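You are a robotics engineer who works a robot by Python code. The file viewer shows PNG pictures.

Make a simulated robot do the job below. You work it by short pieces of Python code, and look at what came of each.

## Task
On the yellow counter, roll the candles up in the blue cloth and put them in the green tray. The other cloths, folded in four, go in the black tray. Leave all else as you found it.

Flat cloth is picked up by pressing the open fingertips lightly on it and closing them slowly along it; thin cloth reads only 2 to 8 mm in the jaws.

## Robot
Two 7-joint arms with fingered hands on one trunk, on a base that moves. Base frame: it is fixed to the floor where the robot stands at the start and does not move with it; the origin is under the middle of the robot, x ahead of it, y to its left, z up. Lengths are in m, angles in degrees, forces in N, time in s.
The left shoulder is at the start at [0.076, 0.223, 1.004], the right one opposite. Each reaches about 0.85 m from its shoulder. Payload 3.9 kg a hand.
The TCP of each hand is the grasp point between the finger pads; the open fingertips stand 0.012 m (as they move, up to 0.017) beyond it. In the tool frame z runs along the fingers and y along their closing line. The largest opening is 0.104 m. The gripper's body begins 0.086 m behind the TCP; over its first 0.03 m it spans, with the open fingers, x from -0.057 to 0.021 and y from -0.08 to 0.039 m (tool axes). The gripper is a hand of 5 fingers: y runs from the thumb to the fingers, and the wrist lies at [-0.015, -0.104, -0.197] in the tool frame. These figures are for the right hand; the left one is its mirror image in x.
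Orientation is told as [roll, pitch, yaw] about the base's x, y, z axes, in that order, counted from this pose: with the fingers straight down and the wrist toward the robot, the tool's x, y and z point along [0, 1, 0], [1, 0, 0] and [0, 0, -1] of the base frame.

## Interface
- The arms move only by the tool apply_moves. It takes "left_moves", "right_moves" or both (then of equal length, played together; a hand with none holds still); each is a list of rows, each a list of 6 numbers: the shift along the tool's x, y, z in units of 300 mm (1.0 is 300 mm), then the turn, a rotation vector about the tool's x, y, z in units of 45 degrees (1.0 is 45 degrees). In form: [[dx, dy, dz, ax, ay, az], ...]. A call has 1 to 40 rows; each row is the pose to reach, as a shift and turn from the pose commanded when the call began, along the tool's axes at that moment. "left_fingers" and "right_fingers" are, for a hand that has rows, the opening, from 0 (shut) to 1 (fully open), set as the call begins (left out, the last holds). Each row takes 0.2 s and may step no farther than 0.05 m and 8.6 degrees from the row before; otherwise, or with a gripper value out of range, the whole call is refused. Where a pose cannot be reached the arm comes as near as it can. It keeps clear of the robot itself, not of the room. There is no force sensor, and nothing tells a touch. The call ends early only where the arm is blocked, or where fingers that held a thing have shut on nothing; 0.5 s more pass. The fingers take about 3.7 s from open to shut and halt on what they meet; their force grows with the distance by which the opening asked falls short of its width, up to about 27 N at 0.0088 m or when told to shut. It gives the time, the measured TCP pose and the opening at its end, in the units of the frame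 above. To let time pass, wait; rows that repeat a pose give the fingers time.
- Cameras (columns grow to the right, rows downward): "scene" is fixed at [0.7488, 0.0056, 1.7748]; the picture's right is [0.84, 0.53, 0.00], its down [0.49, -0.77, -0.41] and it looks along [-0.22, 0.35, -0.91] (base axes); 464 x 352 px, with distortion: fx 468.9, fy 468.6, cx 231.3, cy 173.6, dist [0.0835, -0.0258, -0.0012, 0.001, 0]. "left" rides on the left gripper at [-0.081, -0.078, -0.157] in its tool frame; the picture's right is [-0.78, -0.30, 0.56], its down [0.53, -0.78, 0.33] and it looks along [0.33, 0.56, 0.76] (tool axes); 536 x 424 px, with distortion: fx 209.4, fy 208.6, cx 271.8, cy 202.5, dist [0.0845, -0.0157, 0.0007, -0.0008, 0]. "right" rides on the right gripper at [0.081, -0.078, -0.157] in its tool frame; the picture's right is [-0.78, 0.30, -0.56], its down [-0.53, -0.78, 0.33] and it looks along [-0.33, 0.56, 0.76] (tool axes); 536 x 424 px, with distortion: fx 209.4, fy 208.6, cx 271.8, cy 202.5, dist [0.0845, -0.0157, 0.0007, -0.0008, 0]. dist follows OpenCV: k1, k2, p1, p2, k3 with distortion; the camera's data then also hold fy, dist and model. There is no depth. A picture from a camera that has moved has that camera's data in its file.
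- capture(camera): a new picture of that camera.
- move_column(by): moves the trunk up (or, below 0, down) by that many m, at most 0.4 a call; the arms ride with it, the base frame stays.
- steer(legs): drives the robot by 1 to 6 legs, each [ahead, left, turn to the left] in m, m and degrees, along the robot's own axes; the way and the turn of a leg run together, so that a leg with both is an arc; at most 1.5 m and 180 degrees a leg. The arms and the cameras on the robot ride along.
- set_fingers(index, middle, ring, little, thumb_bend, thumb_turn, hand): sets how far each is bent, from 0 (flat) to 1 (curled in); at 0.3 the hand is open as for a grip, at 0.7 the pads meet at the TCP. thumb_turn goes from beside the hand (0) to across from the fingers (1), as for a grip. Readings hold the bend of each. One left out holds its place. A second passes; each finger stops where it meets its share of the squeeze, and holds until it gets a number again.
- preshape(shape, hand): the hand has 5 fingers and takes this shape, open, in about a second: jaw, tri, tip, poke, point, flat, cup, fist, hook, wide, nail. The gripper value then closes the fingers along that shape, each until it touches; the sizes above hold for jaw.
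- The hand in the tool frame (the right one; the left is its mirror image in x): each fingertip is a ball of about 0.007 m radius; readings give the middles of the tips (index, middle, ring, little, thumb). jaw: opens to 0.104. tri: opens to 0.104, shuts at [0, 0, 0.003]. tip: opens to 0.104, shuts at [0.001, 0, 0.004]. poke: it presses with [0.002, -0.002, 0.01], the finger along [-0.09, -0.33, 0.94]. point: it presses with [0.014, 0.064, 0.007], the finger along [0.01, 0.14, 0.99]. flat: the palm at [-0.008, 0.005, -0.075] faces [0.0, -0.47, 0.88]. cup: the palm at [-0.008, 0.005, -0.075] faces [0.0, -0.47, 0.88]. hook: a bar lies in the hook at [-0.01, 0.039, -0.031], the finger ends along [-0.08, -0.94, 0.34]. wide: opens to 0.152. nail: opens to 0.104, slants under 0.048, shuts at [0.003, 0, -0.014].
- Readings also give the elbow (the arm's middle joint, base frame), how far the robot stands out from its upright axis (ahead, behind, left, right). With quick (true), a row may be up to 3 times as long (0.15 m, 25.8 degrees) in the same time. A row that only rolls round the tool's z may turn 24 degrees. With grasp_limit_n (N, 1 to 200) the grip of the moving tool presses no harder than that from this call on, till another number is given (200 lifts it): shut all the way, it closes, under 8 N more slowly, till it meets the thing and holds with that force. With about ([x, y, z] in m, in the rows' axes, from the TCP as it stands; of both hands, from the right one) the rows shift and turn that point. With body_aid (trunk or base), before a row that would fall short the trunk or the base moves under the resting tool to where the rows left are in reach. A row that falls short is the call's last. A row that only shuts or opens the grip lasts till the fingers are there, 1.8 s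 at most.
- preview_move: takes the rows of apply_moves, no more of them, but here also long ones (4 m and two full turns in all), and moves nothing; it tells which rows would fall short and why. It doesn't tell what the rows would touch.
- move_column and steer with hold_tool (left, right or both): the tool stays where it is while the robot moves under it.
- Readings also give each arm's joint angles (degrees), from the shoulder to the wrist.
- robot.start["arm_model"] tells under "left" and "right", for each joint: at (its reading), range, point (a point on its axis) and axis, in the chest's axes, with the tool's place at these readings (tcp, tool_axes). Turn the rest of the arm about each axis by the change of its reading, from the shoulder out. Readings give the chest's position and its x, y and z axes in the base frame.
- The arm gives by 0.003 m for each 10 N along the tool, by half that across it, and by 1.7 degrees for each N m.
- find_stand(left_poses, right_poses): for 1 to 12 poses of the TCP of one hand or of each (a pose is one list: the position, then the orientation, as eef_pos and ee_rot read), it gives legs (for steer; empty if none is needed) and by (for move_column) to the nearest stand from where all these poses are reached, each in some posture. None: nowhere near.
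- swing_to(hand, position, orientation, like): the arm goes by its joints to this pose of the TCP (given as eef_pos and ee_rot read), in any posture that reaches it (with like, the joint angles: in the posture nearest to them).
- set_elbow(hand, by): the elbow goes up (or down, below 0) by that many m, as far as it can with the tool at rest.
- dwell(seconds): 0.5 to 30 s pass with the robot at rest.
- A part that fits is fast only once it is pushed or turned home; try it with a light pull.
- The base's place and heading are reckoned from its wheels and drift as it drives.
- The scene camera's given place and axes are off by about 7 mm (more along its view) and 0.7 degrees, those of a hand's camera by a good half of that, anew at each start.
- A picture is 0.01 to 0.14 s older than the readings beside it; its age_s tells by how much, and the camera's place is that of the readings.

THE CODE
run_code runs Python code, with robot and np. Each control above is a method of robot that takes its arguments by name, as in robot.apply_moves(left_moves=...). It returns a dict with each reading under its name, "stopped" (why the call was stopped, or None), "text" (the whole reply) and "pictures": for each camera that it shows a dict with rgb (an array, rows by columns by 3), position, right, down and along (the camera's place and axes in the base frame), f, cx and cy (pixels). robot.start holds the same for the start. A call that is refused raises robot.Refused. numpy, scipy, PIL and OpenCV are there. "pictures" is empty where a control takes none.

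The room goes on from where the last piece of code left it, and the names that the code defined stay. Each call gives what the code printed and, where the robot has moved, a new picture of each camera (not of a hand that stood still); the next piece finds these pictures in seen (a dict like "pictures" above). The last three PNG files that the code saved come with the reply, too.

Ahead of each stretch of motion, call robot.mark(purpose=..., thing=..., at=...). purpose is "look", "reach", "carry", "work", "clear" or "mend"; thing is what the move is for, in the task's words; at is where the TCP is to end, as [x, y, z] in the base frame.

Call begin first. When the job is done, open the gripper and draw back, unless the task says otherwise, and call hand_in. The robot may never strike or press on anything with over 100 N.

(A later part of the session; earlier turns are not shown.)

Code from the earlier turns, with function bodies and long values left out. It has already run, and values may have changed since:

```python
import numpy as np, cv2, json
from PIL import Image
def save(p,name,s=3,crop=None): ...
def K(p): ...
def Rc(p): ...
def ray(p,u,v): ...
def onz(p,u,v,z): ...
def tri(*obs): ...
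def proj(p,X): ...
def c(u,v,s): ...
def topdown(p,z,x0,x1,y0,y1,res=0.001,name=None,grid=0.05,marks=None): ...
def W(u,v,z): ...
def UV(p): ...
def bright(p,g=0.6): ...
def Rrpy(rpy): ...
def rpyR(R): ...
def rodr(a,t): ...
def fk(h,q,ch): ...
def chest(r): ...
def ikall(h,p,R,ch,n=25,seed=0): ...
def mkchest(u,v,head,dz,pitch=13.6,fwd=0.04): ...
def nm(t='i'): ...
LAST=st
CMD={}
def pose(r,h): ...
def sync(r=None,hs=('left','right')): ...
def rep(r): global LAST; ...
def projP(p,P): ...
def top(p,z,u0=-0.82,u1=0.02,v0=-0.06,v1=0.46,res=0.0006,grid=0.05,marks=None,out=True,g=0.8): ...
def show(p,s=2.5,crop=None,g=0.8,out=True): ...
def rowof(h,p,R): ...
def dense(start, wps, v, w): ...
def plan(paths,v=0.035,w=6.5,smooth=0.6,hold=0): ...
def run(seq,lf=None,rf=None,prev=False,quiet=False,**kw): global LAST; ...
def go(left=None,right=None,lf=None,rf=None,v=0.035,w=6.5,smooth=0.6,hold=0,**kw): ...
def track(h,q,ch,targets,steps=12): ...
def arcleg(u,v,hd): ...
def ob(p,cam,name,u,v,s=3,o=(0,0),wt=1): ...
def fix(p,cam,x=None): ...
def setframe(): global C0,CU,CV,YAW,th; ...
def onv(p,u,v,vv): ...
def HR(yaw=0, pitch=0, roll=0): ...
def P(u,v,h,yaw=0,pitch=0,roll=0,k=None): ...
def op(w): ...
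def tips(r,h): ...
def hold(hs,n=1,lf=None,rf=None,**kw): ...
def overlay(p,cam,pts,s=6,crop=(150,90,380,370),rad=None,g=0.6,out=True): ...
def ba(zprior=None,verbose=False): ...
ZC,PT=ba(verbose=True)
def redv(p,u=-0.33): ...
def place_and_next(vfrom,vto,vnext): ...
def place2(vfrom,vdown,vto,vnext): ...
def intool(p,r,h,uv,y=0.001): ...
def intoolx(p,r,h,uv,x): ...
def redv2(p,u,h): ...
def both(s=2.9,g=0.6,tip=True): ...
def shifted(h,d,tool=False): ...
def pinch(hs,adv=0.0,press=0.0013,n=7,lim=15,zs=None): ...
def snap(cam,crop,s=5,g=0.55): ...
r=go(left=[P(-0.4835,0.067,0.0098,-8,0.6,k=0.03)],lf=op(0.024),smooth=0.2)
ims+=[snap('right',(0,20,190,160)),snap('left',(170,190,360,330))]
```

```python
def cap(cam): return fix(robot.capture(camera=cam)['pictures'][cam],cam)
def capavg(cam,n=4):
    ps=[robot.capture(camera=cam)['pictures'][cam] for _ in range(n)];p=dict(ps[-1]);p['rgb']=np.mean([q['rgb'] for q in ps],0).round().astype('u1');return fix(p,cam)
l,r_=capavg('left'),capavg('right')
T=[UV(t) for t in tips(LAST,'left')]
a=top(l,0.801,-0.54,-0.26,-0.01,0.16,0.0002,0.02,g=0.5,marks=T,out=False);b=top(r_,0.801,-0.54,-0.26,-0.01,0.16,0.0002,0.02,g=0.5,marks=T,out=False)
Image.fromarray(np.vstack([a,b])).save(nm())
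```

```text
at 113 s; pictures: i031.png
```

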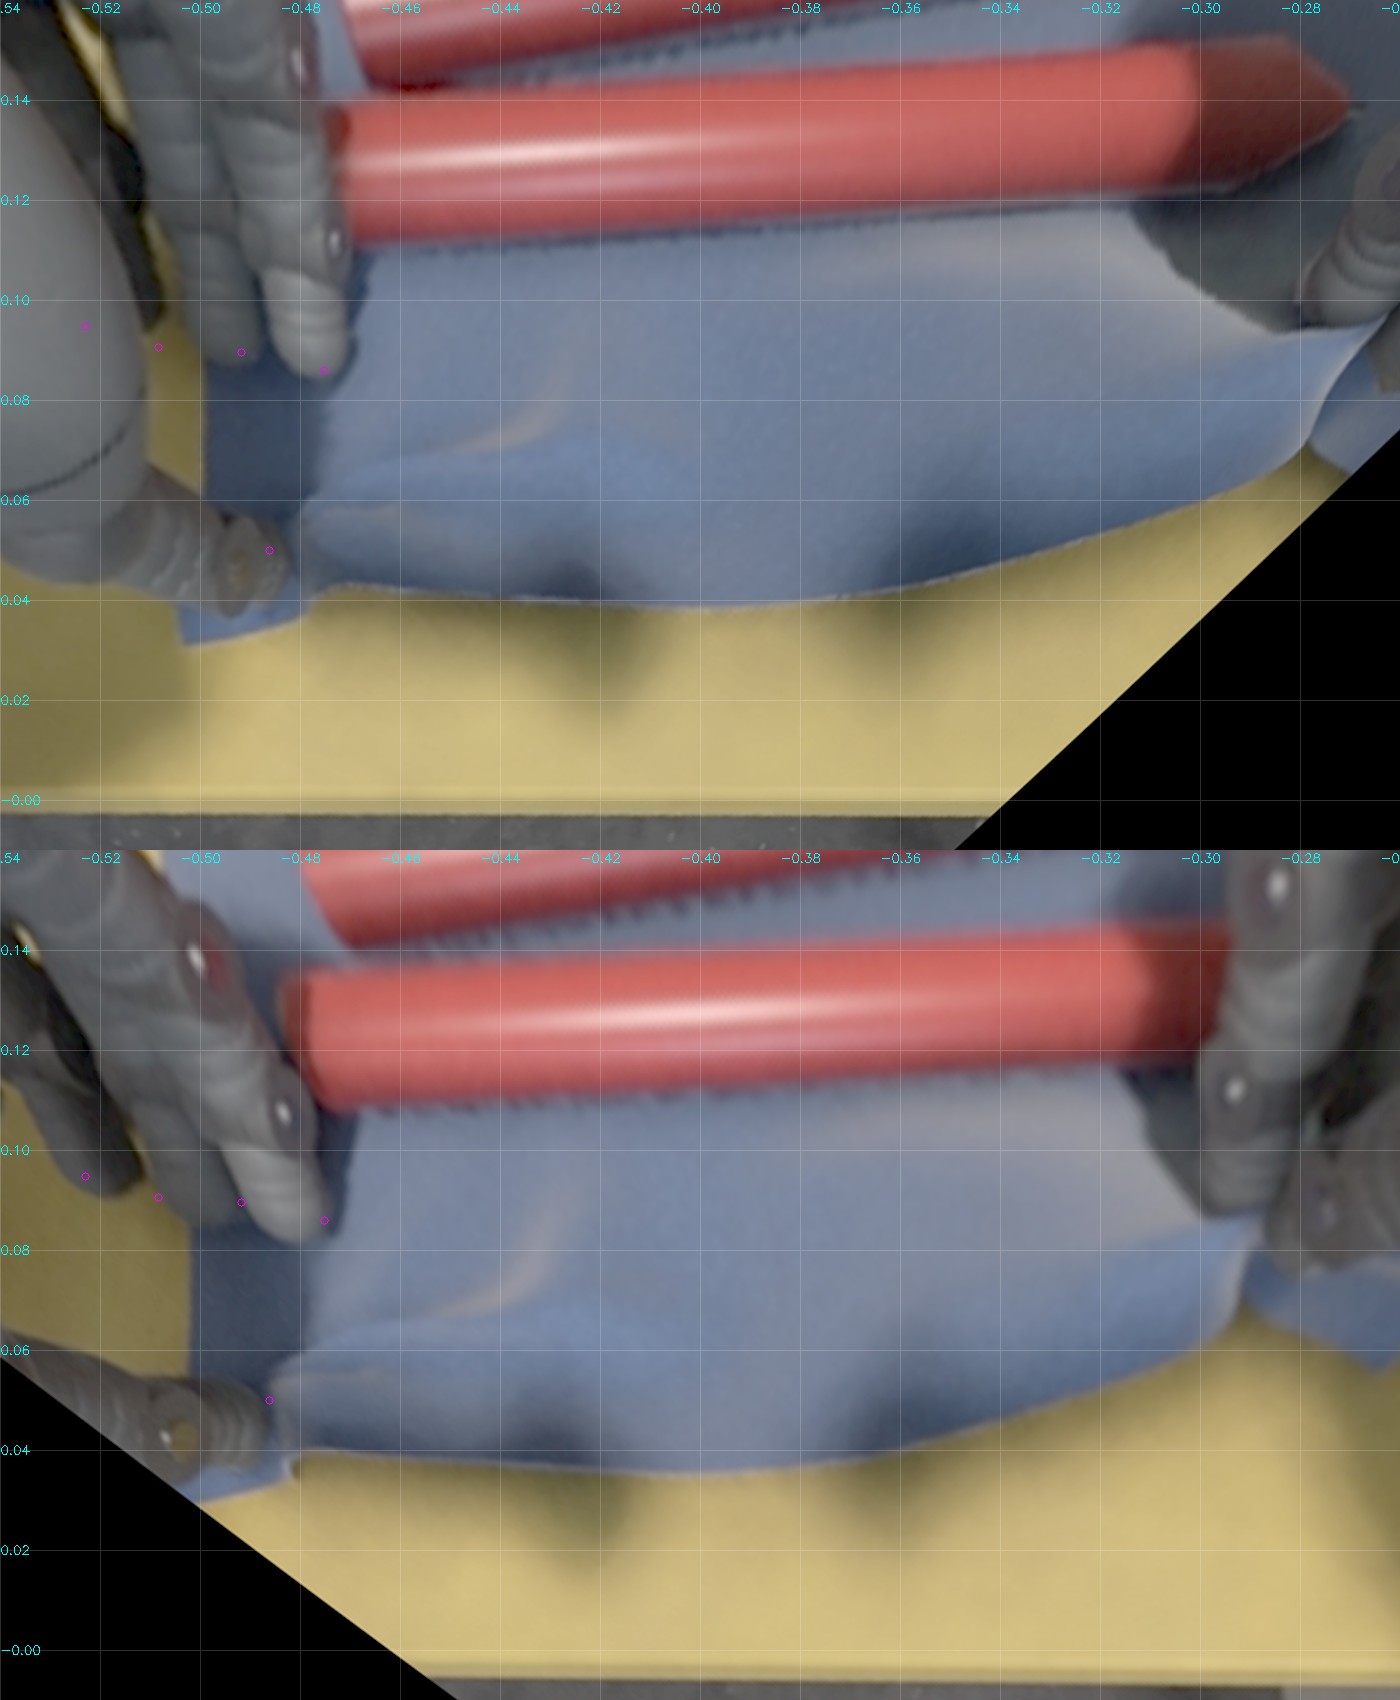

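```python
robot.mark(purpose='mend',thing='blue cloth',at=list(W(-0.29,0.115,0.885)))
r=go(left=[P(-0.484,0.066,0.035,-8,0.6,k=0.4),P(-0.49,0.06,0.075,-15,0,k=0.5)],right=[shifted('right',[0,0.002,0.002]),P(-0.288,0.112,0.083,15,1,k=0.4)],lf=op(0.04))
l,r_=capavg('left'),capavg('right');show(l,3,(150,0,536,400),0.5);show(r_,3,(0,0,386,400),0.5);
```

```text
t 115.2 stopped None
  left uvz [-0.4901  0.0598  0.8771] rot [0.0, 0.0, 86.6] w 0.0406 elb [-0.81 -0.12  0.97] q [32, 13, -60, 111, 5, -93, 54]
  right uvz [-0.2883  0.1124  0.8855] rot [0.0, -0.9, 116.3] w 0.0 elb [-0.16 -0.26  0.97] q [18, 30, -17, 110, 32, -77, 6]
at 115 s; pictures: scene, right, left, im032.png, im033.png
```

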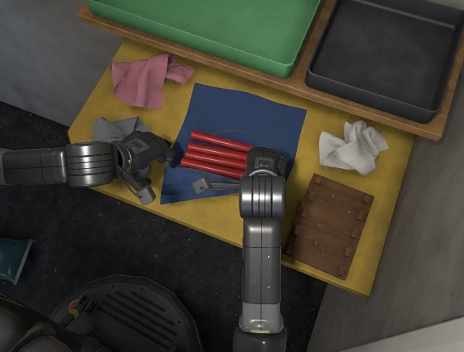

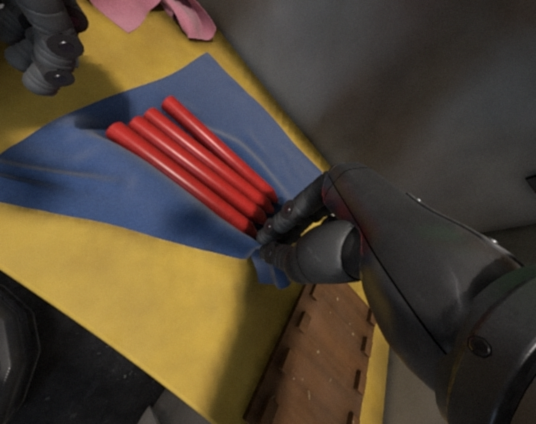

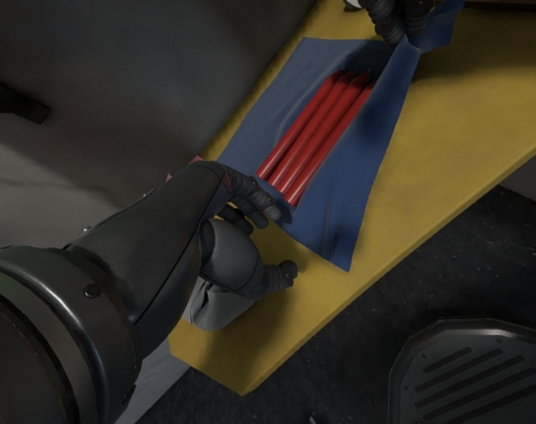

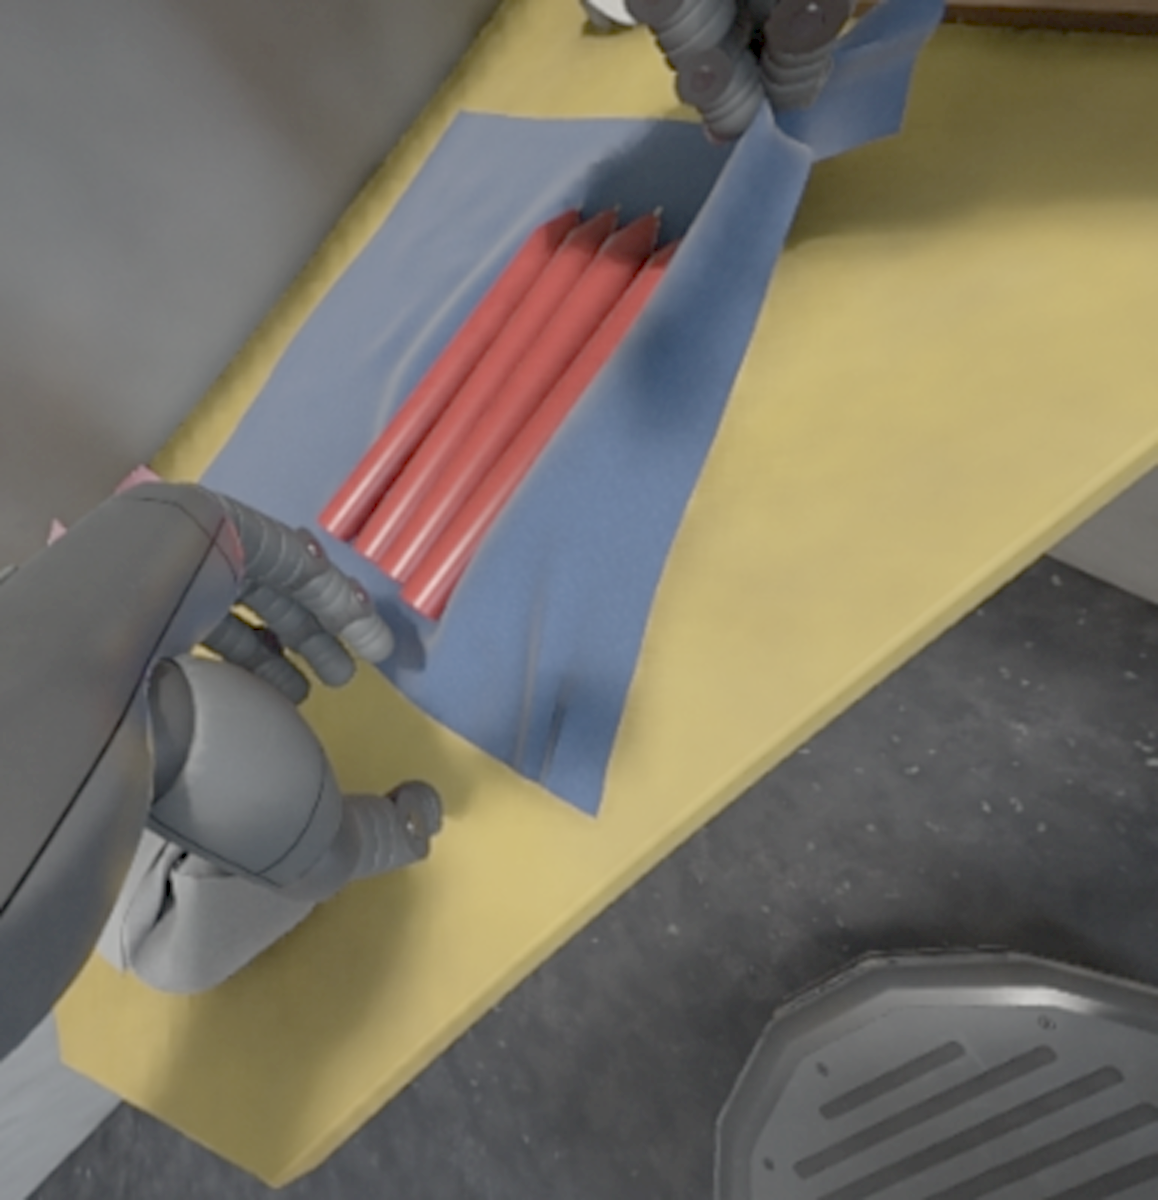

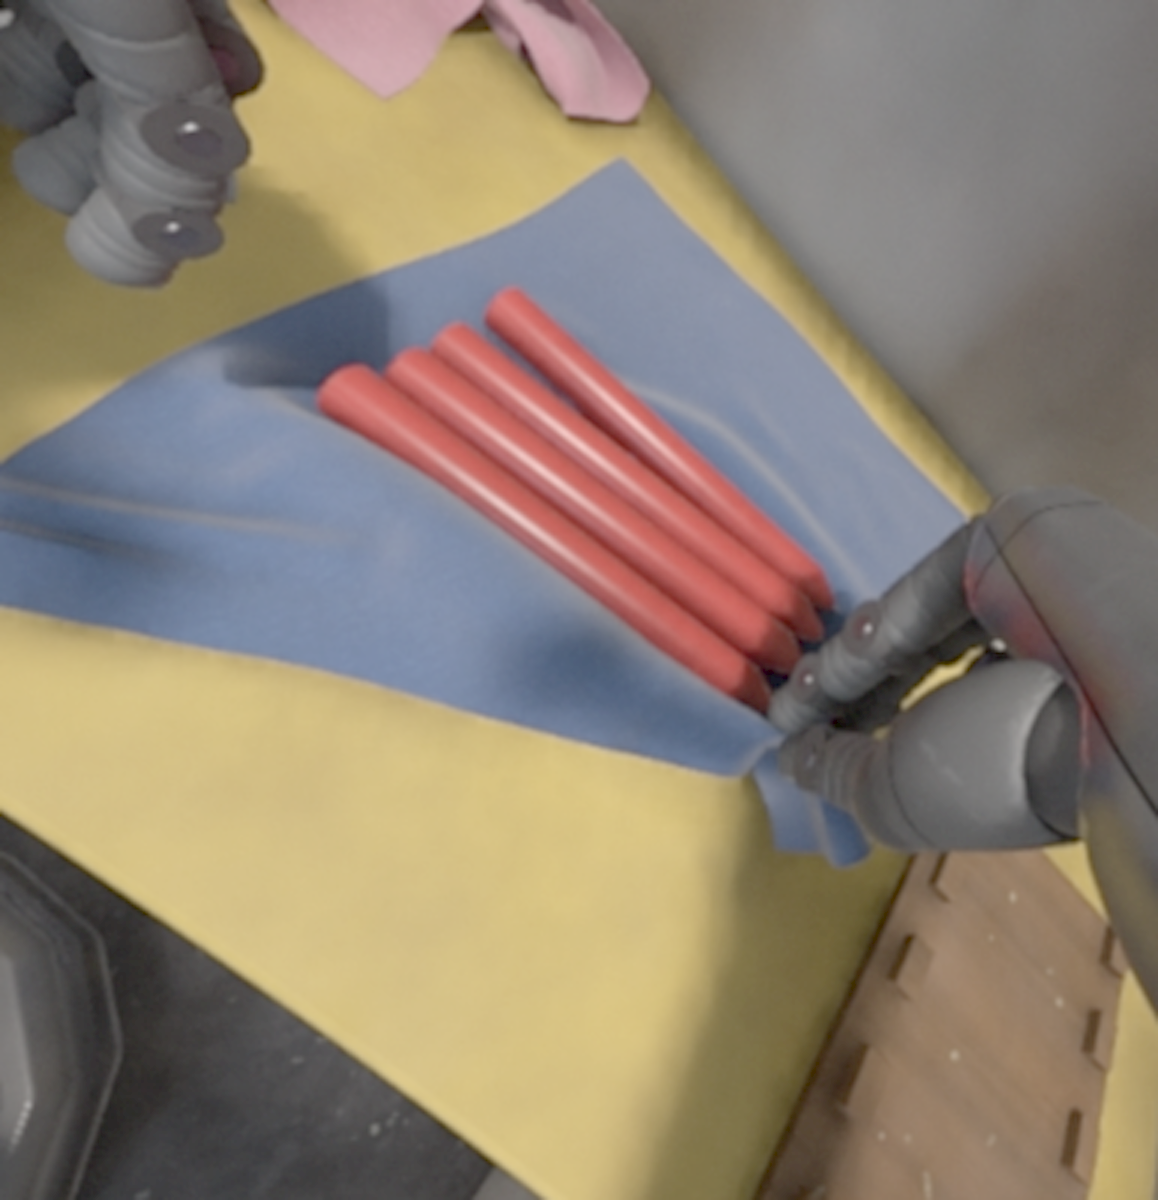

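```python
def epi(pa,uva,pb,poly,zs=np.arange(0.79,0.95,0.0005)):
    o,d=ray(pa,*uva);X=o+np.outer((zs-o[2])/d[2],d);u,v=projP(pb,X);Q=np.stack([u,v],1)
    poly=np.array(poly,float);pts=np.vstack([np.linspace(poly[i],poly[i+1],60) for i in range(len(poly)-1)])
    D=np.linalg.norm(Q[:,None]-pts[None],axis=2).min(1);i=D.argmin();return UV(X[i]).round(4),round(float(D[i]),2)
polyR=[c(*a,3) for a in[(0,605),(100,627),(200,648),(300,668),(400,693),(500,722),(600,752),(735,777)]]
for a in[(605,780),(625,690),(645,640),(662,570),(692,495),(730,400),(770,280),(810,160)]:
    print(a,epi(l,np.array(c(*a,3))+[150,0],r_,polyR))
s=capavg('scene');top(s,0.801,-0.6,-0.2,-0.03,0.4,0.0005,0.02)
print(UV(onz(l,*(np.array(c(598,818,3))+[150,0]),0.801)),UV(onz(s,160,204,0.801)))
```

```text
(605, 780) (array([-0.4615,  0.0267,  0.7905]), 0.15)
(625, 690) (array([-0.4331,  0.0237,  0.8545]), 0.93)
(645, 640) (array([-0.418 ,  0.0366,  0.837 ]), 0.06)
(662, 570) (array([-0.4063,  0.0296,  0.882 ]), 0.1)
(692, 495) (array([-0.3804,  0.0513,  0.8555]), 0.08)
(730, 400) (array([-0.3569,  0.0598,  0.864 ]), 0.09)
(770, 280) (array([-0.3471,  0.054 ,  0.9   ]), 0.05)
(810, 160) (array([-0.3406,  0.0502,  0.924 ]), 0.03)
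[-0.471   0.0166  0.801 ] [-0.4751  0.0165  0.801 ]
at 115 s; pictures: top034.png
```

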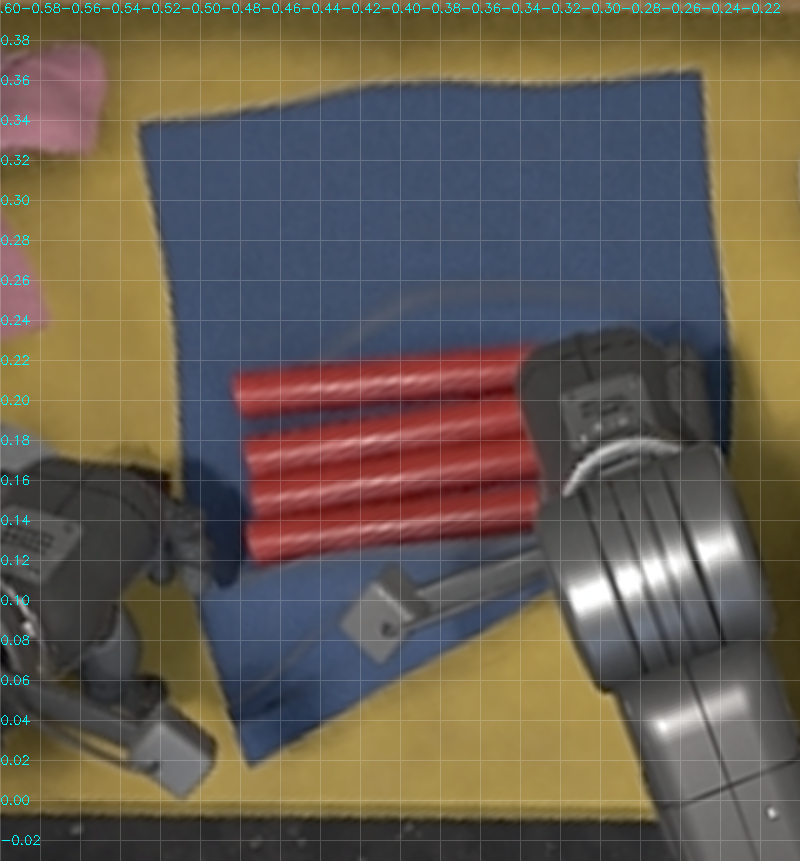

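```python
def blue(im): im=im.astype(float);return (im[...,2]-im[...,0])/(im.sum(2)+1)
def edgeline(p,us,v0,v1,z=0.801):
    out=[]
    for u in us:
        vs=np.arange(v0,v1,0.0004);X=np.array([W(u,v,z) for v in vs]);a,b=projP(p,X)
        B=cv2.remap(blue(p['rgb']).astype('f4'),a.astype('f4')[None],b.astype('f4')[None],cv2.INTER_LINEAR)[0]
        i=np.where(B>-0.06)[0]
        i=[k for k in i if k>3 and B[max(0,k-20):k].min()<-0.15]
        if i: out.append((a[i[0]],b[i[0]]))
    return out
pl_=edgeline(l,np.arange(-0.468,-0.3,0.006),0.004,0.13);ps_=edgeline(s,np.arange(-0.472,-0.33,0.006),0.002,0.13)
for a in pl_[::2]: print(epi(l,a,s,ps_))
```

```text
(array([-0.4657,  0.0155,  0.8165]), 0.02)
(array([-0.4552,  0.0249,  0.8095]), 0.01)
(array([-0.4436,  0.0316,  0.809 ]), 0.01)
(array([-0.4321,  0.0382,  0.81  ]), 0.01)
(array([-0.4206,  0.0442,  0.8115]), 0.02)
(array([-0.4091,  0.0516,  0.811 ]), 0.01)
(array([-0.3981,  0.0569,  0.814 ]), 0.01)
(array([-0.386 ,  0.0645,  0.8105]), 0.01)
(array([-0.3766,  0.0664,  0.8185]), 0.02)
(array([-0.3683,  0.0671,  0.8275]), 0.02)
(array([-0.3595,  0.0698,  0.8325]), 0.02)
(array([-0.3512,  0.0726,  0.8375]), 0.01)
(array([-0.3438,  0.0745,  0.8435]), 0.01)
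(array([-0.3366,  0.0764,  0.8485]), 0.03)
(array([-0.331 ,  0.077 ,  0.8555]), 0.02)
at 115 s; pictures: none, as the robot has not moved
```

```python
def run(seq,lf=None,rf=None,prev=False,quiet=False,soft=False,**kw):
    global LAST
    n=len(next(iter(seq.values())));i=0;r=None
    while i<n:
        j=min(n,i+40);a={h+'_moves':[rowof(h,*x) for x in seq[h][i:j]] for h in seq}
        if prev:
            r=robot.preview_move(**a);print(n,'rows',r['text'].split('fingertips')[0][:700]);return r
        if i==0:
            if lf is not None:a['left_fingers']=float(lf)
            if rf is not None:a['right_fingers']=float(rf)
        r=robot.apply_moves(**a,**kw)
        for h in seq: CMD[h]=seq[h][j-1]
        err={h:round(float(np.linalg.norm(np.array(r[h+'_eef_pos'])-CMD[h][0])),4) for h in seq}
        if r['stopped'] or max(err.values())>0.012:
            print('!!',r['stopped'],err);rep(r);sync(r,tuple(seq))
            if soft and r['stopped'] and 'left the tool' in r['stopped']:
                k=int(r['stopped'].split('row')[1].split()[0]);i=i+k;continue
            raise RuntimeError('short')
        i=j
    LAST=r
    if not quiet: rep(r)
    return r
robot.mark(purpose='mend',thing='blue cloth',at=list(W(-0.4235,0.058,0.812)))
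Lw=[P(-0.44,0.058,0.06,-45,0.6,k=0.6),P(-0.4235,0.058,0.04,-55,0.6,k=0.5),P(-0.4235,0.058,0.0098,-55,0.6,k=0.2)]
Rw=[P(-0.289,0.108,0.075,17,1),P(-0.29,0.105,0.068,20,1),P(-0.29,0.10,0.058,20,1)]
go(left=Lw,right=Rw,prev=True)
r=go(left=Lw,right=Rw,lf=op(0.085));print(r['left_fingertips']);both()
```

```text
17 rows every row is in reach
left 
t 119.8 stopped None
  left uvz [-0.4234  0.0582  0.8122] rot [-0.1, -0.7, 46.7] w 0.0849 elb [-0.81 -0.09  0.99] q [38, 14, -68, 94, 27, -61, 20]
  right uvz [-0.2898  0.1003  0.8602] rot [0.0, -0.9, 121.1] w 0.0 elb [-0.15 -0.27  0.97] q [14, 31, -18, 108, 35, -72, 1]
[[-0.0057, 0.0499, 0.0031], [0.0115, 0.0491, 0.0041], [0.028, 0.0502, 0.0008], [0.0424, 0.0486, -0.015], [-0.0005, -0.0508, 0.0031]]
at 120 s; pictures: scene, right, left, i035.png
```

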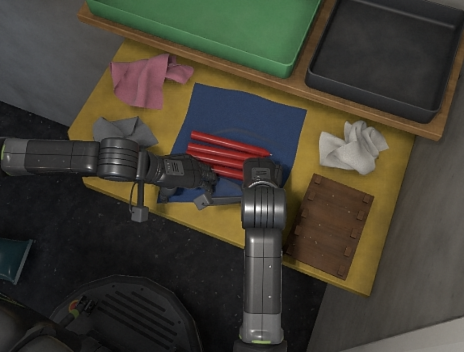

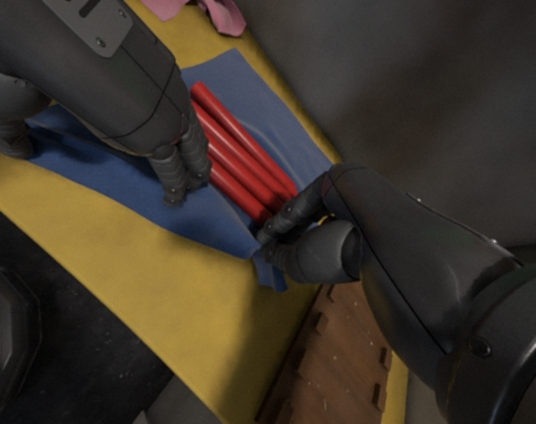

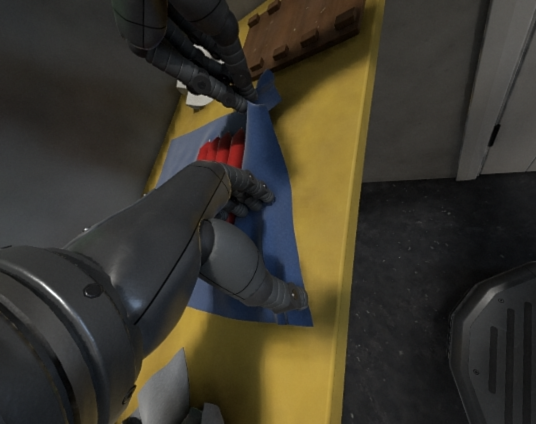

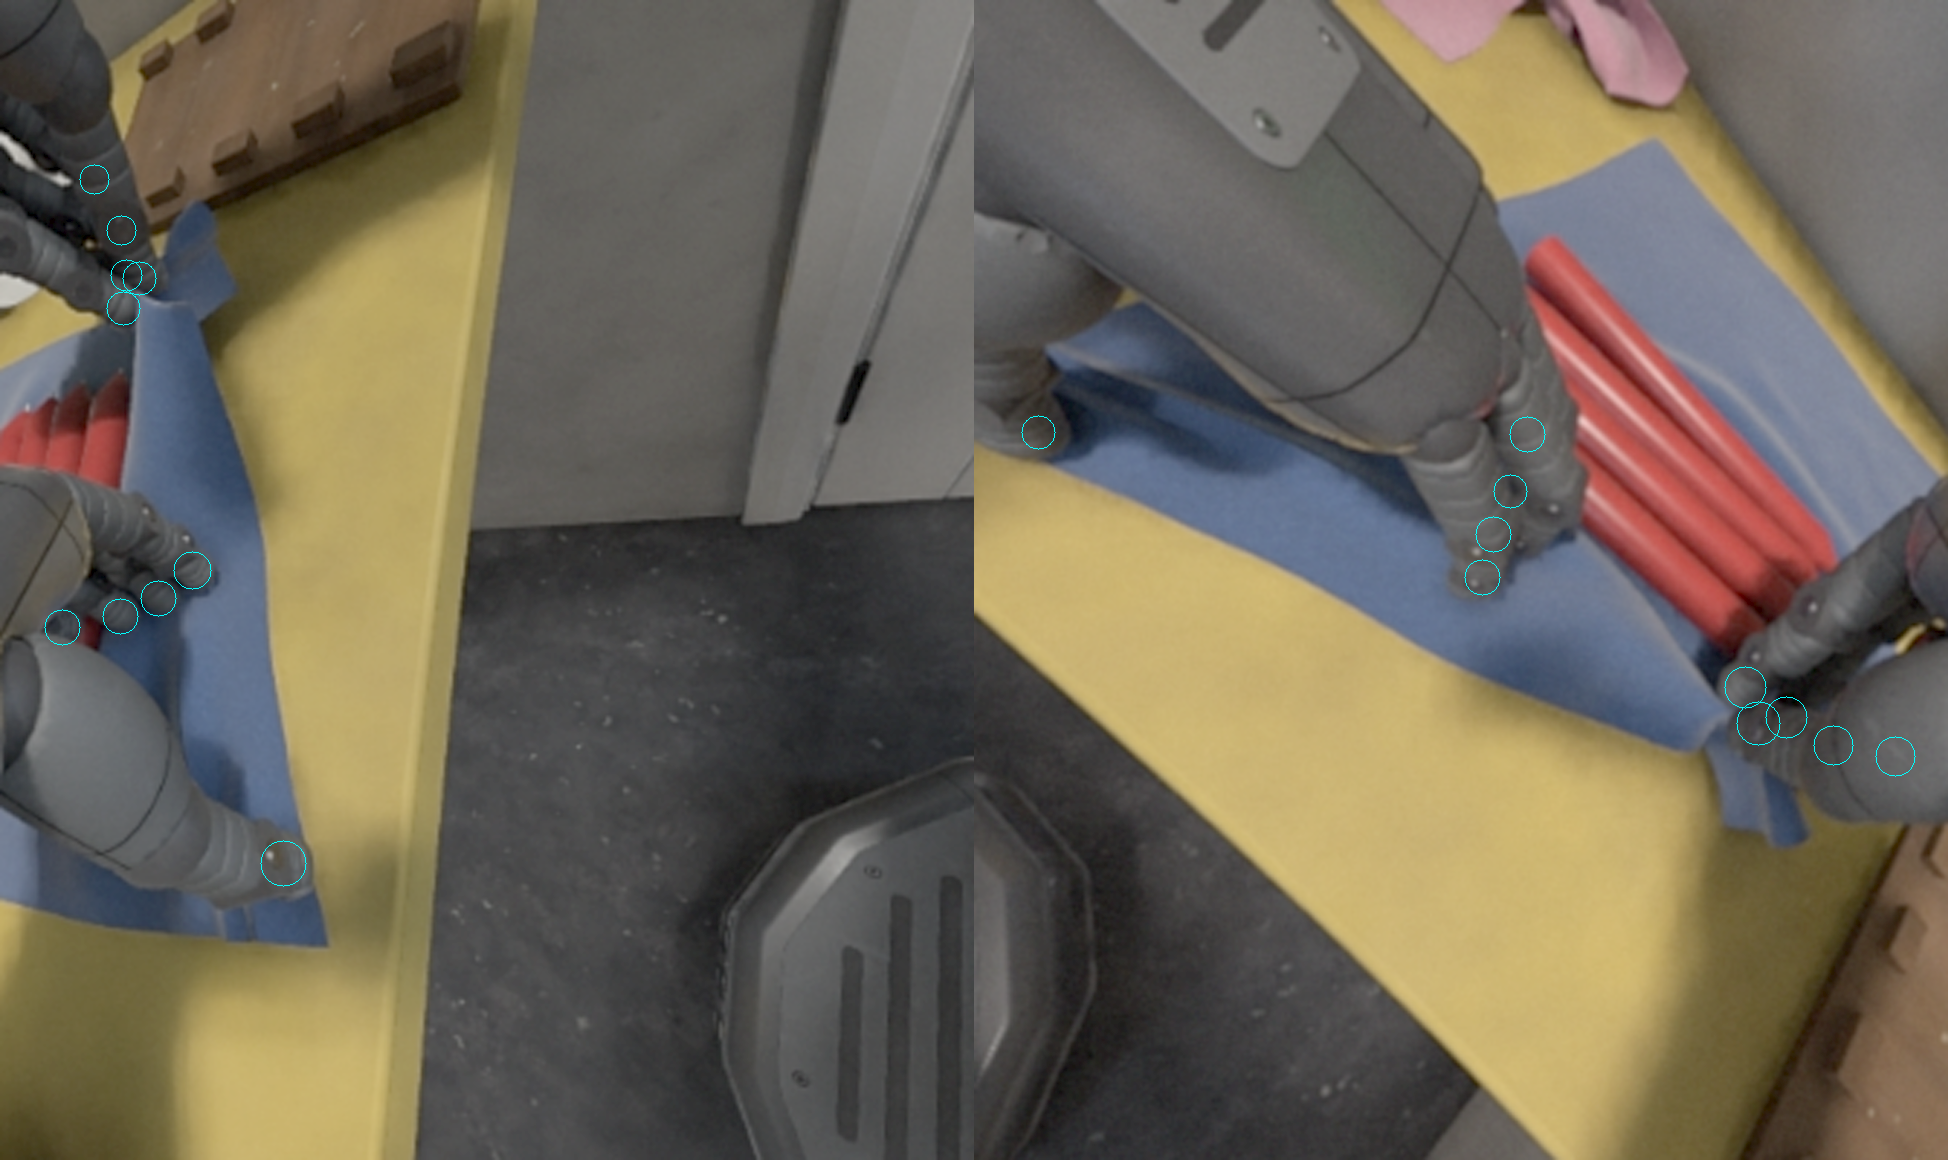

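```python
def closeto(h,w0,w1,adv,z,lim=15,**kw):
    p,R=CMD[h];y=R[:,1]*[1,1,0];y/=np.linalg.norm(y);n=max(2,int(np.ceil(abs(w0-w1)/0.028/0.2)))
    seq={h:[(np.r_[(p+y*adv*(i+1)/n)[:2],z],R) for i in range(n)]}
    r=run(seq,**{h[0]+'f':op(w1)},grasp_limit_n=lim,soft=True,**kw);print(r[h+'_fingertips']);return r
r=closeto('left',0.085,0.03,0.012,0.8114)
Image.fromarray(np.hstack([snap('left',(190,110,380,350)),snap('right',(20,60,210,300))])).save(nm())
```

```text
t 122.1 stopped None
  left uvz [-0.4138  0.0645  0.8121] rot [-0.1, -0.7, 46.6] w 0.0195 elb [-0.8  -0.09  0.99] q [38, 12, -68, 92, 28, -60, 20]
  right uvz [-0.2901  0.1002  0.8604] rot [-0.1, -1.0, 121.1] w 0.0 elb [-0.15 -0.27  0.97] q [14, 31, -18, 108, 35, -72, 1]
[[-0.0058, 0.0127, 0.0024], [0.0112, 0.016, 0.0034], [0.0282, 0.0111, 0.0012], [0.042, 0.0122, -0.0123], [-0.0008, -0.0158, 0.0024]]
at 122 s; pictures: scene, left, i036.png
```

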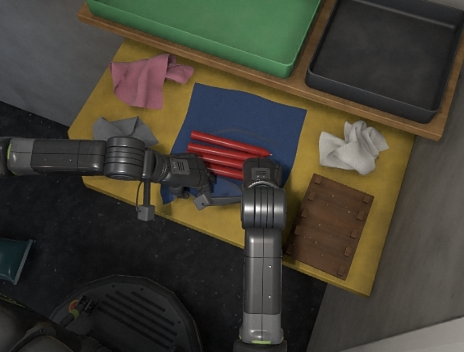

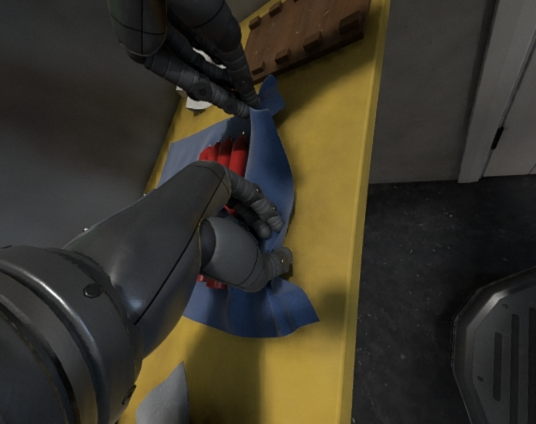

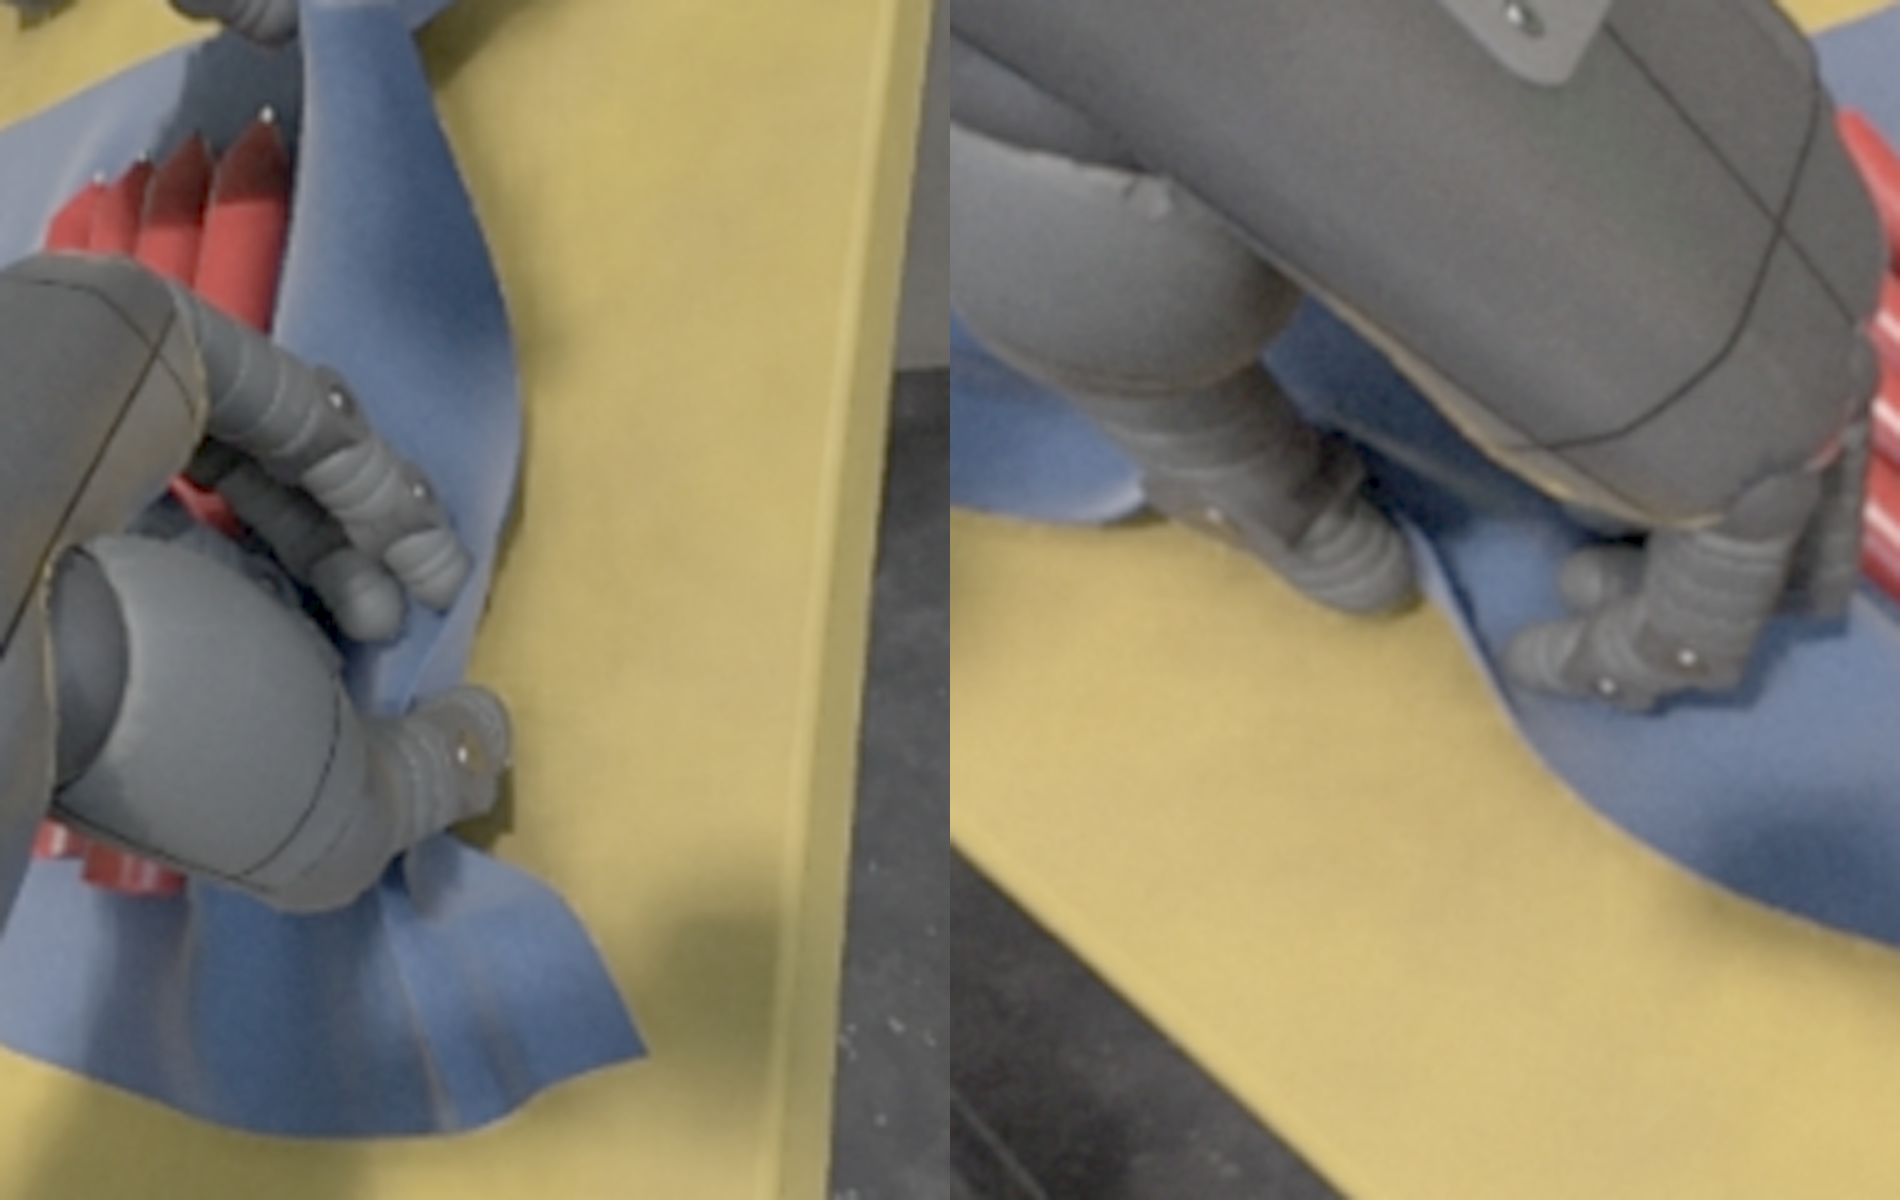

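```python
r=closeto('left',0.022,0.0,0.008,0.8118)
r=hold(['left'],1,quiet=True)
r=go(left=[shifted('left',[-0.003,0.004,0.03])],v=0.012,soft=True);print(r['left_fingertips'])
Image.fromarray(np.hstack([snap('left',(190,110,380,350)),snap('right',(20,30,210,270))])).save(nm())
```

```text
t 123.4 stopped None
  left uvz [-0.4069  0.0693  0.8118] rot [-0.1, -0.7, 46.7] w 0.0077 elb [-0.79 -0.09  0.99] q [39, 10, -68, 90, 28, -60, 20]
  right uvz [-0.2901  0.1003  0.8602] rot [0.0, -0.9, 121.1] w 0.0 elb [-0.15 -0.27  0.97] q [14, 31, -18, 108, 35, -72, 1]
[[-0.0066, 0.0077, 0.0029], [0.0105, 0.0062, 0.0018], [0.0287, 0.0049, 0.001], [0.0428, 0.0068, -0.0119], [-0.0009, -0.0033, 0.0012]]
t 125.6 stopped None
  left uvz [-0.4098  0.0736  0.8412] rot [-0.1, -0.7, 46.7] w 0.0031 elb [-0.79 -0.07  1.  ] q [42, 12, -67, 93, 30, -64, 21]
  right uvz [-0.2899  0.1004  0.8601] rot [0.0, -0.9, 121.1] w 0.0 elb [-0.15 -0.27  0.97] q [14, 31, -18, 108, 35, -72, 1]
[[-0.0061, 0.0073, 0.0037], [0.0112, 0.0047, 0.0022], [0.0277, 0.0006, 0.0], [0.0425, 0.0039, -0.0116], [-0.0009, -0.0047, 0.001]]
at 126 s; pictures: scene, left, i037.png
```

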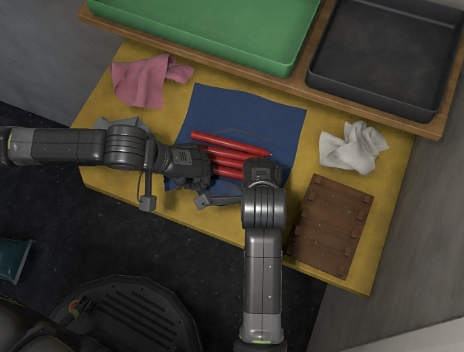

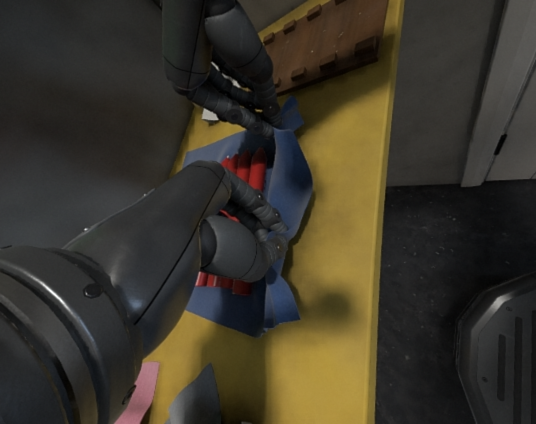

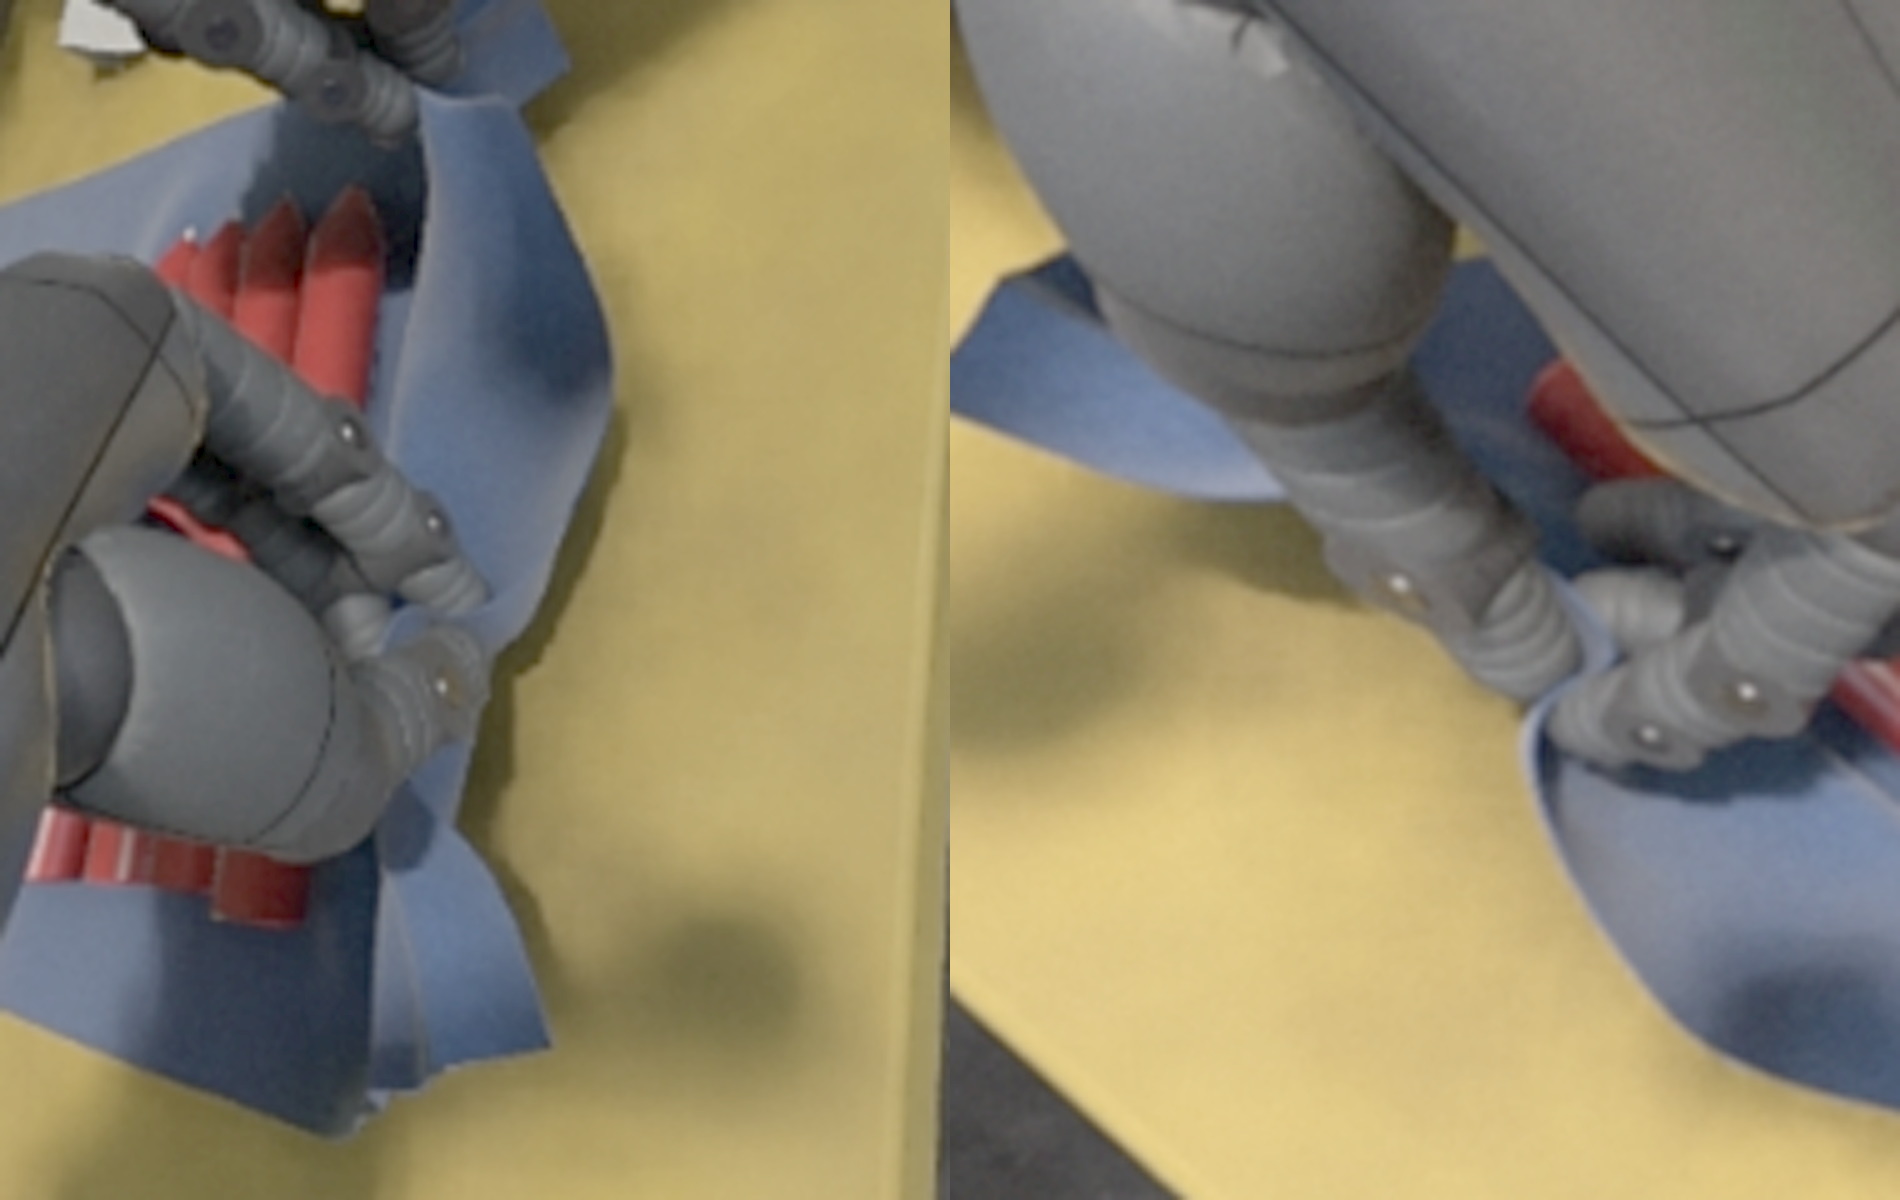

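```python
SPH=np.array([[-0.015,-0.104,-0.197,0.068],[-0.015,-0.07,-0.15,0.042],[-0.017,-0.03,-0.11,0.042],[-0.003,0.012,-0.075,0.027],[-0.035,0.012,-0.075,0.027],[0.086,-0.086,-0.168,0.027],[0.04,-0.085,-0.165,0.015],[0.005,0.028,-0.03,0.014],[-0.04,0.028,-0.035,0.014],[0,-0.035,-0.04,0.018]])
def sph(h,p,R):
    S=SPH.copy()
    if h=='left': S[:,0]*=-1
    X=p+S[:,:3]@R.T;return np.array([UV(x) for x in X]),S[:,3]
BOX=dict(shelf=([-0.667,0.187,1.113],[-0.025,0.41,1.131]),brR=([-0.083,0.33,1.03],[-0.05,0.41,1.113]),brR2=([-0.083,0.23,1.095],[-0.05,0.41,1.113]),brL=([-0.66,0.33,1.03],[-0.625,0.41,1.113]),brL2=([-0.66,0.23,1.095],[-0.625,0.41,1.113]),back=([-3,0.407,0],[1,1,3]),wall=([0,-2,0],[1,1,3]),counter=([-0.752,0,0.775],[0,0.41,0.80]),trayfront=([-0.65,0.20,1.131],[-0.03,0.21,1.17]))
def clear(seq,verbose=True):
    best={}
    n=len(next(iter(seq.values())))
    for i in range(n):
        S={h:sph(h,*(seq[h][i] if h in seq else CMD[h])[:2]) for h in('left','right')}
        for h in seq:
            X,r=S[h]
            for k,(lo,hi) in BOX.items():
                d=np.linalg.norm(np.maximum(0,np.maximum(np.array(lo)-X,X-np.array(hi))),axis=1)-r;j=d.argmin()
                if d[j]<best.get((h,k),(9,))[0]: best[(h,k)]=(round(float(d[j]),3),i,int(j))
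        D=np.linalg.norm(S['left'][0][:,None]-S['right'][0][None],axis=2)-S['left'][1][:,None]-S['right'][1][None]
        if D.min()<best.get('hands',(9,))[0]: best['hands']=(round(float(D.min()),3),i,tuple(map(int,np.unravel_index(D.argmin(),D.shape))))
    out={k:v for k,v in best.items() if v[0]<0.035}
    if verbose: print('clear',out)
    return out
def chk(left=None,right=None,**kw):
    seq=plan({h:p for h,p in(('left',left),('right',right)) if p is not None},**kw);clear(seq)
    m=len(next(iter(seq.values())));run({h:s[::max(1,int(np.ceil(m/39)))]+[s[-1]] for h,s in seq.items()},prev=True)
L1_=[P(-0.425,0.10,0.07,-40,5),P(-0.434,0.14,0.092,-32,10)]
R1_=[P(-0.29,0.115,0.07,23,5),P(-0.292,0.145,0.085,25,10)]
L2_=[P(-0.434,0.20,0.075,-32,14),P(-0.434,0.245,0.042,-32,14),P(-0.434,0.258,0.022,-32,12)]
R2_=[P(-0.292,0.205,0.07,25,14),P(-0.292,0.245,0.04,25,14),P(-0.292,0.258,0.022,25,12)]
chk(L1_+L2_,R1_+R2_)
robot.mark(purpose='work',thing='blue cloth',at=list(W(-0.292,0.258,ZC+0.022)))
r=go(left=L1_,right=R1_,v=0.016,soft=True)
l,r_=capavg('left',2),capavg('right',2);Image.fromarray(np.hstack([show(l,2.5,(150,0,536,400),0.5,False),show(r_,2.5,(0,0,386,400),0.5,False)])).save(nm())
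```

```text
clear {}
10 rows every row is in reach
left 
t 128.5 stopped None
  left uvz [-0.4343  0.1399  0.893 ] rot [-0.2, -10.1, 69.3] w 0.0031 elb [-0.79 -0.08  1.  ] q [40, 12, -60, 98, 12, -69, 39]
  right uvz [-0.2925  0.1446  0.8875] rot [0.2, -9.8, 126.2] w 0.0 elb [-0.15 -0.25  0.98] q [18, 31, -17, 104, 43, -64, -8]
at 129 s; pictures: scene, right, left, i038.png
```

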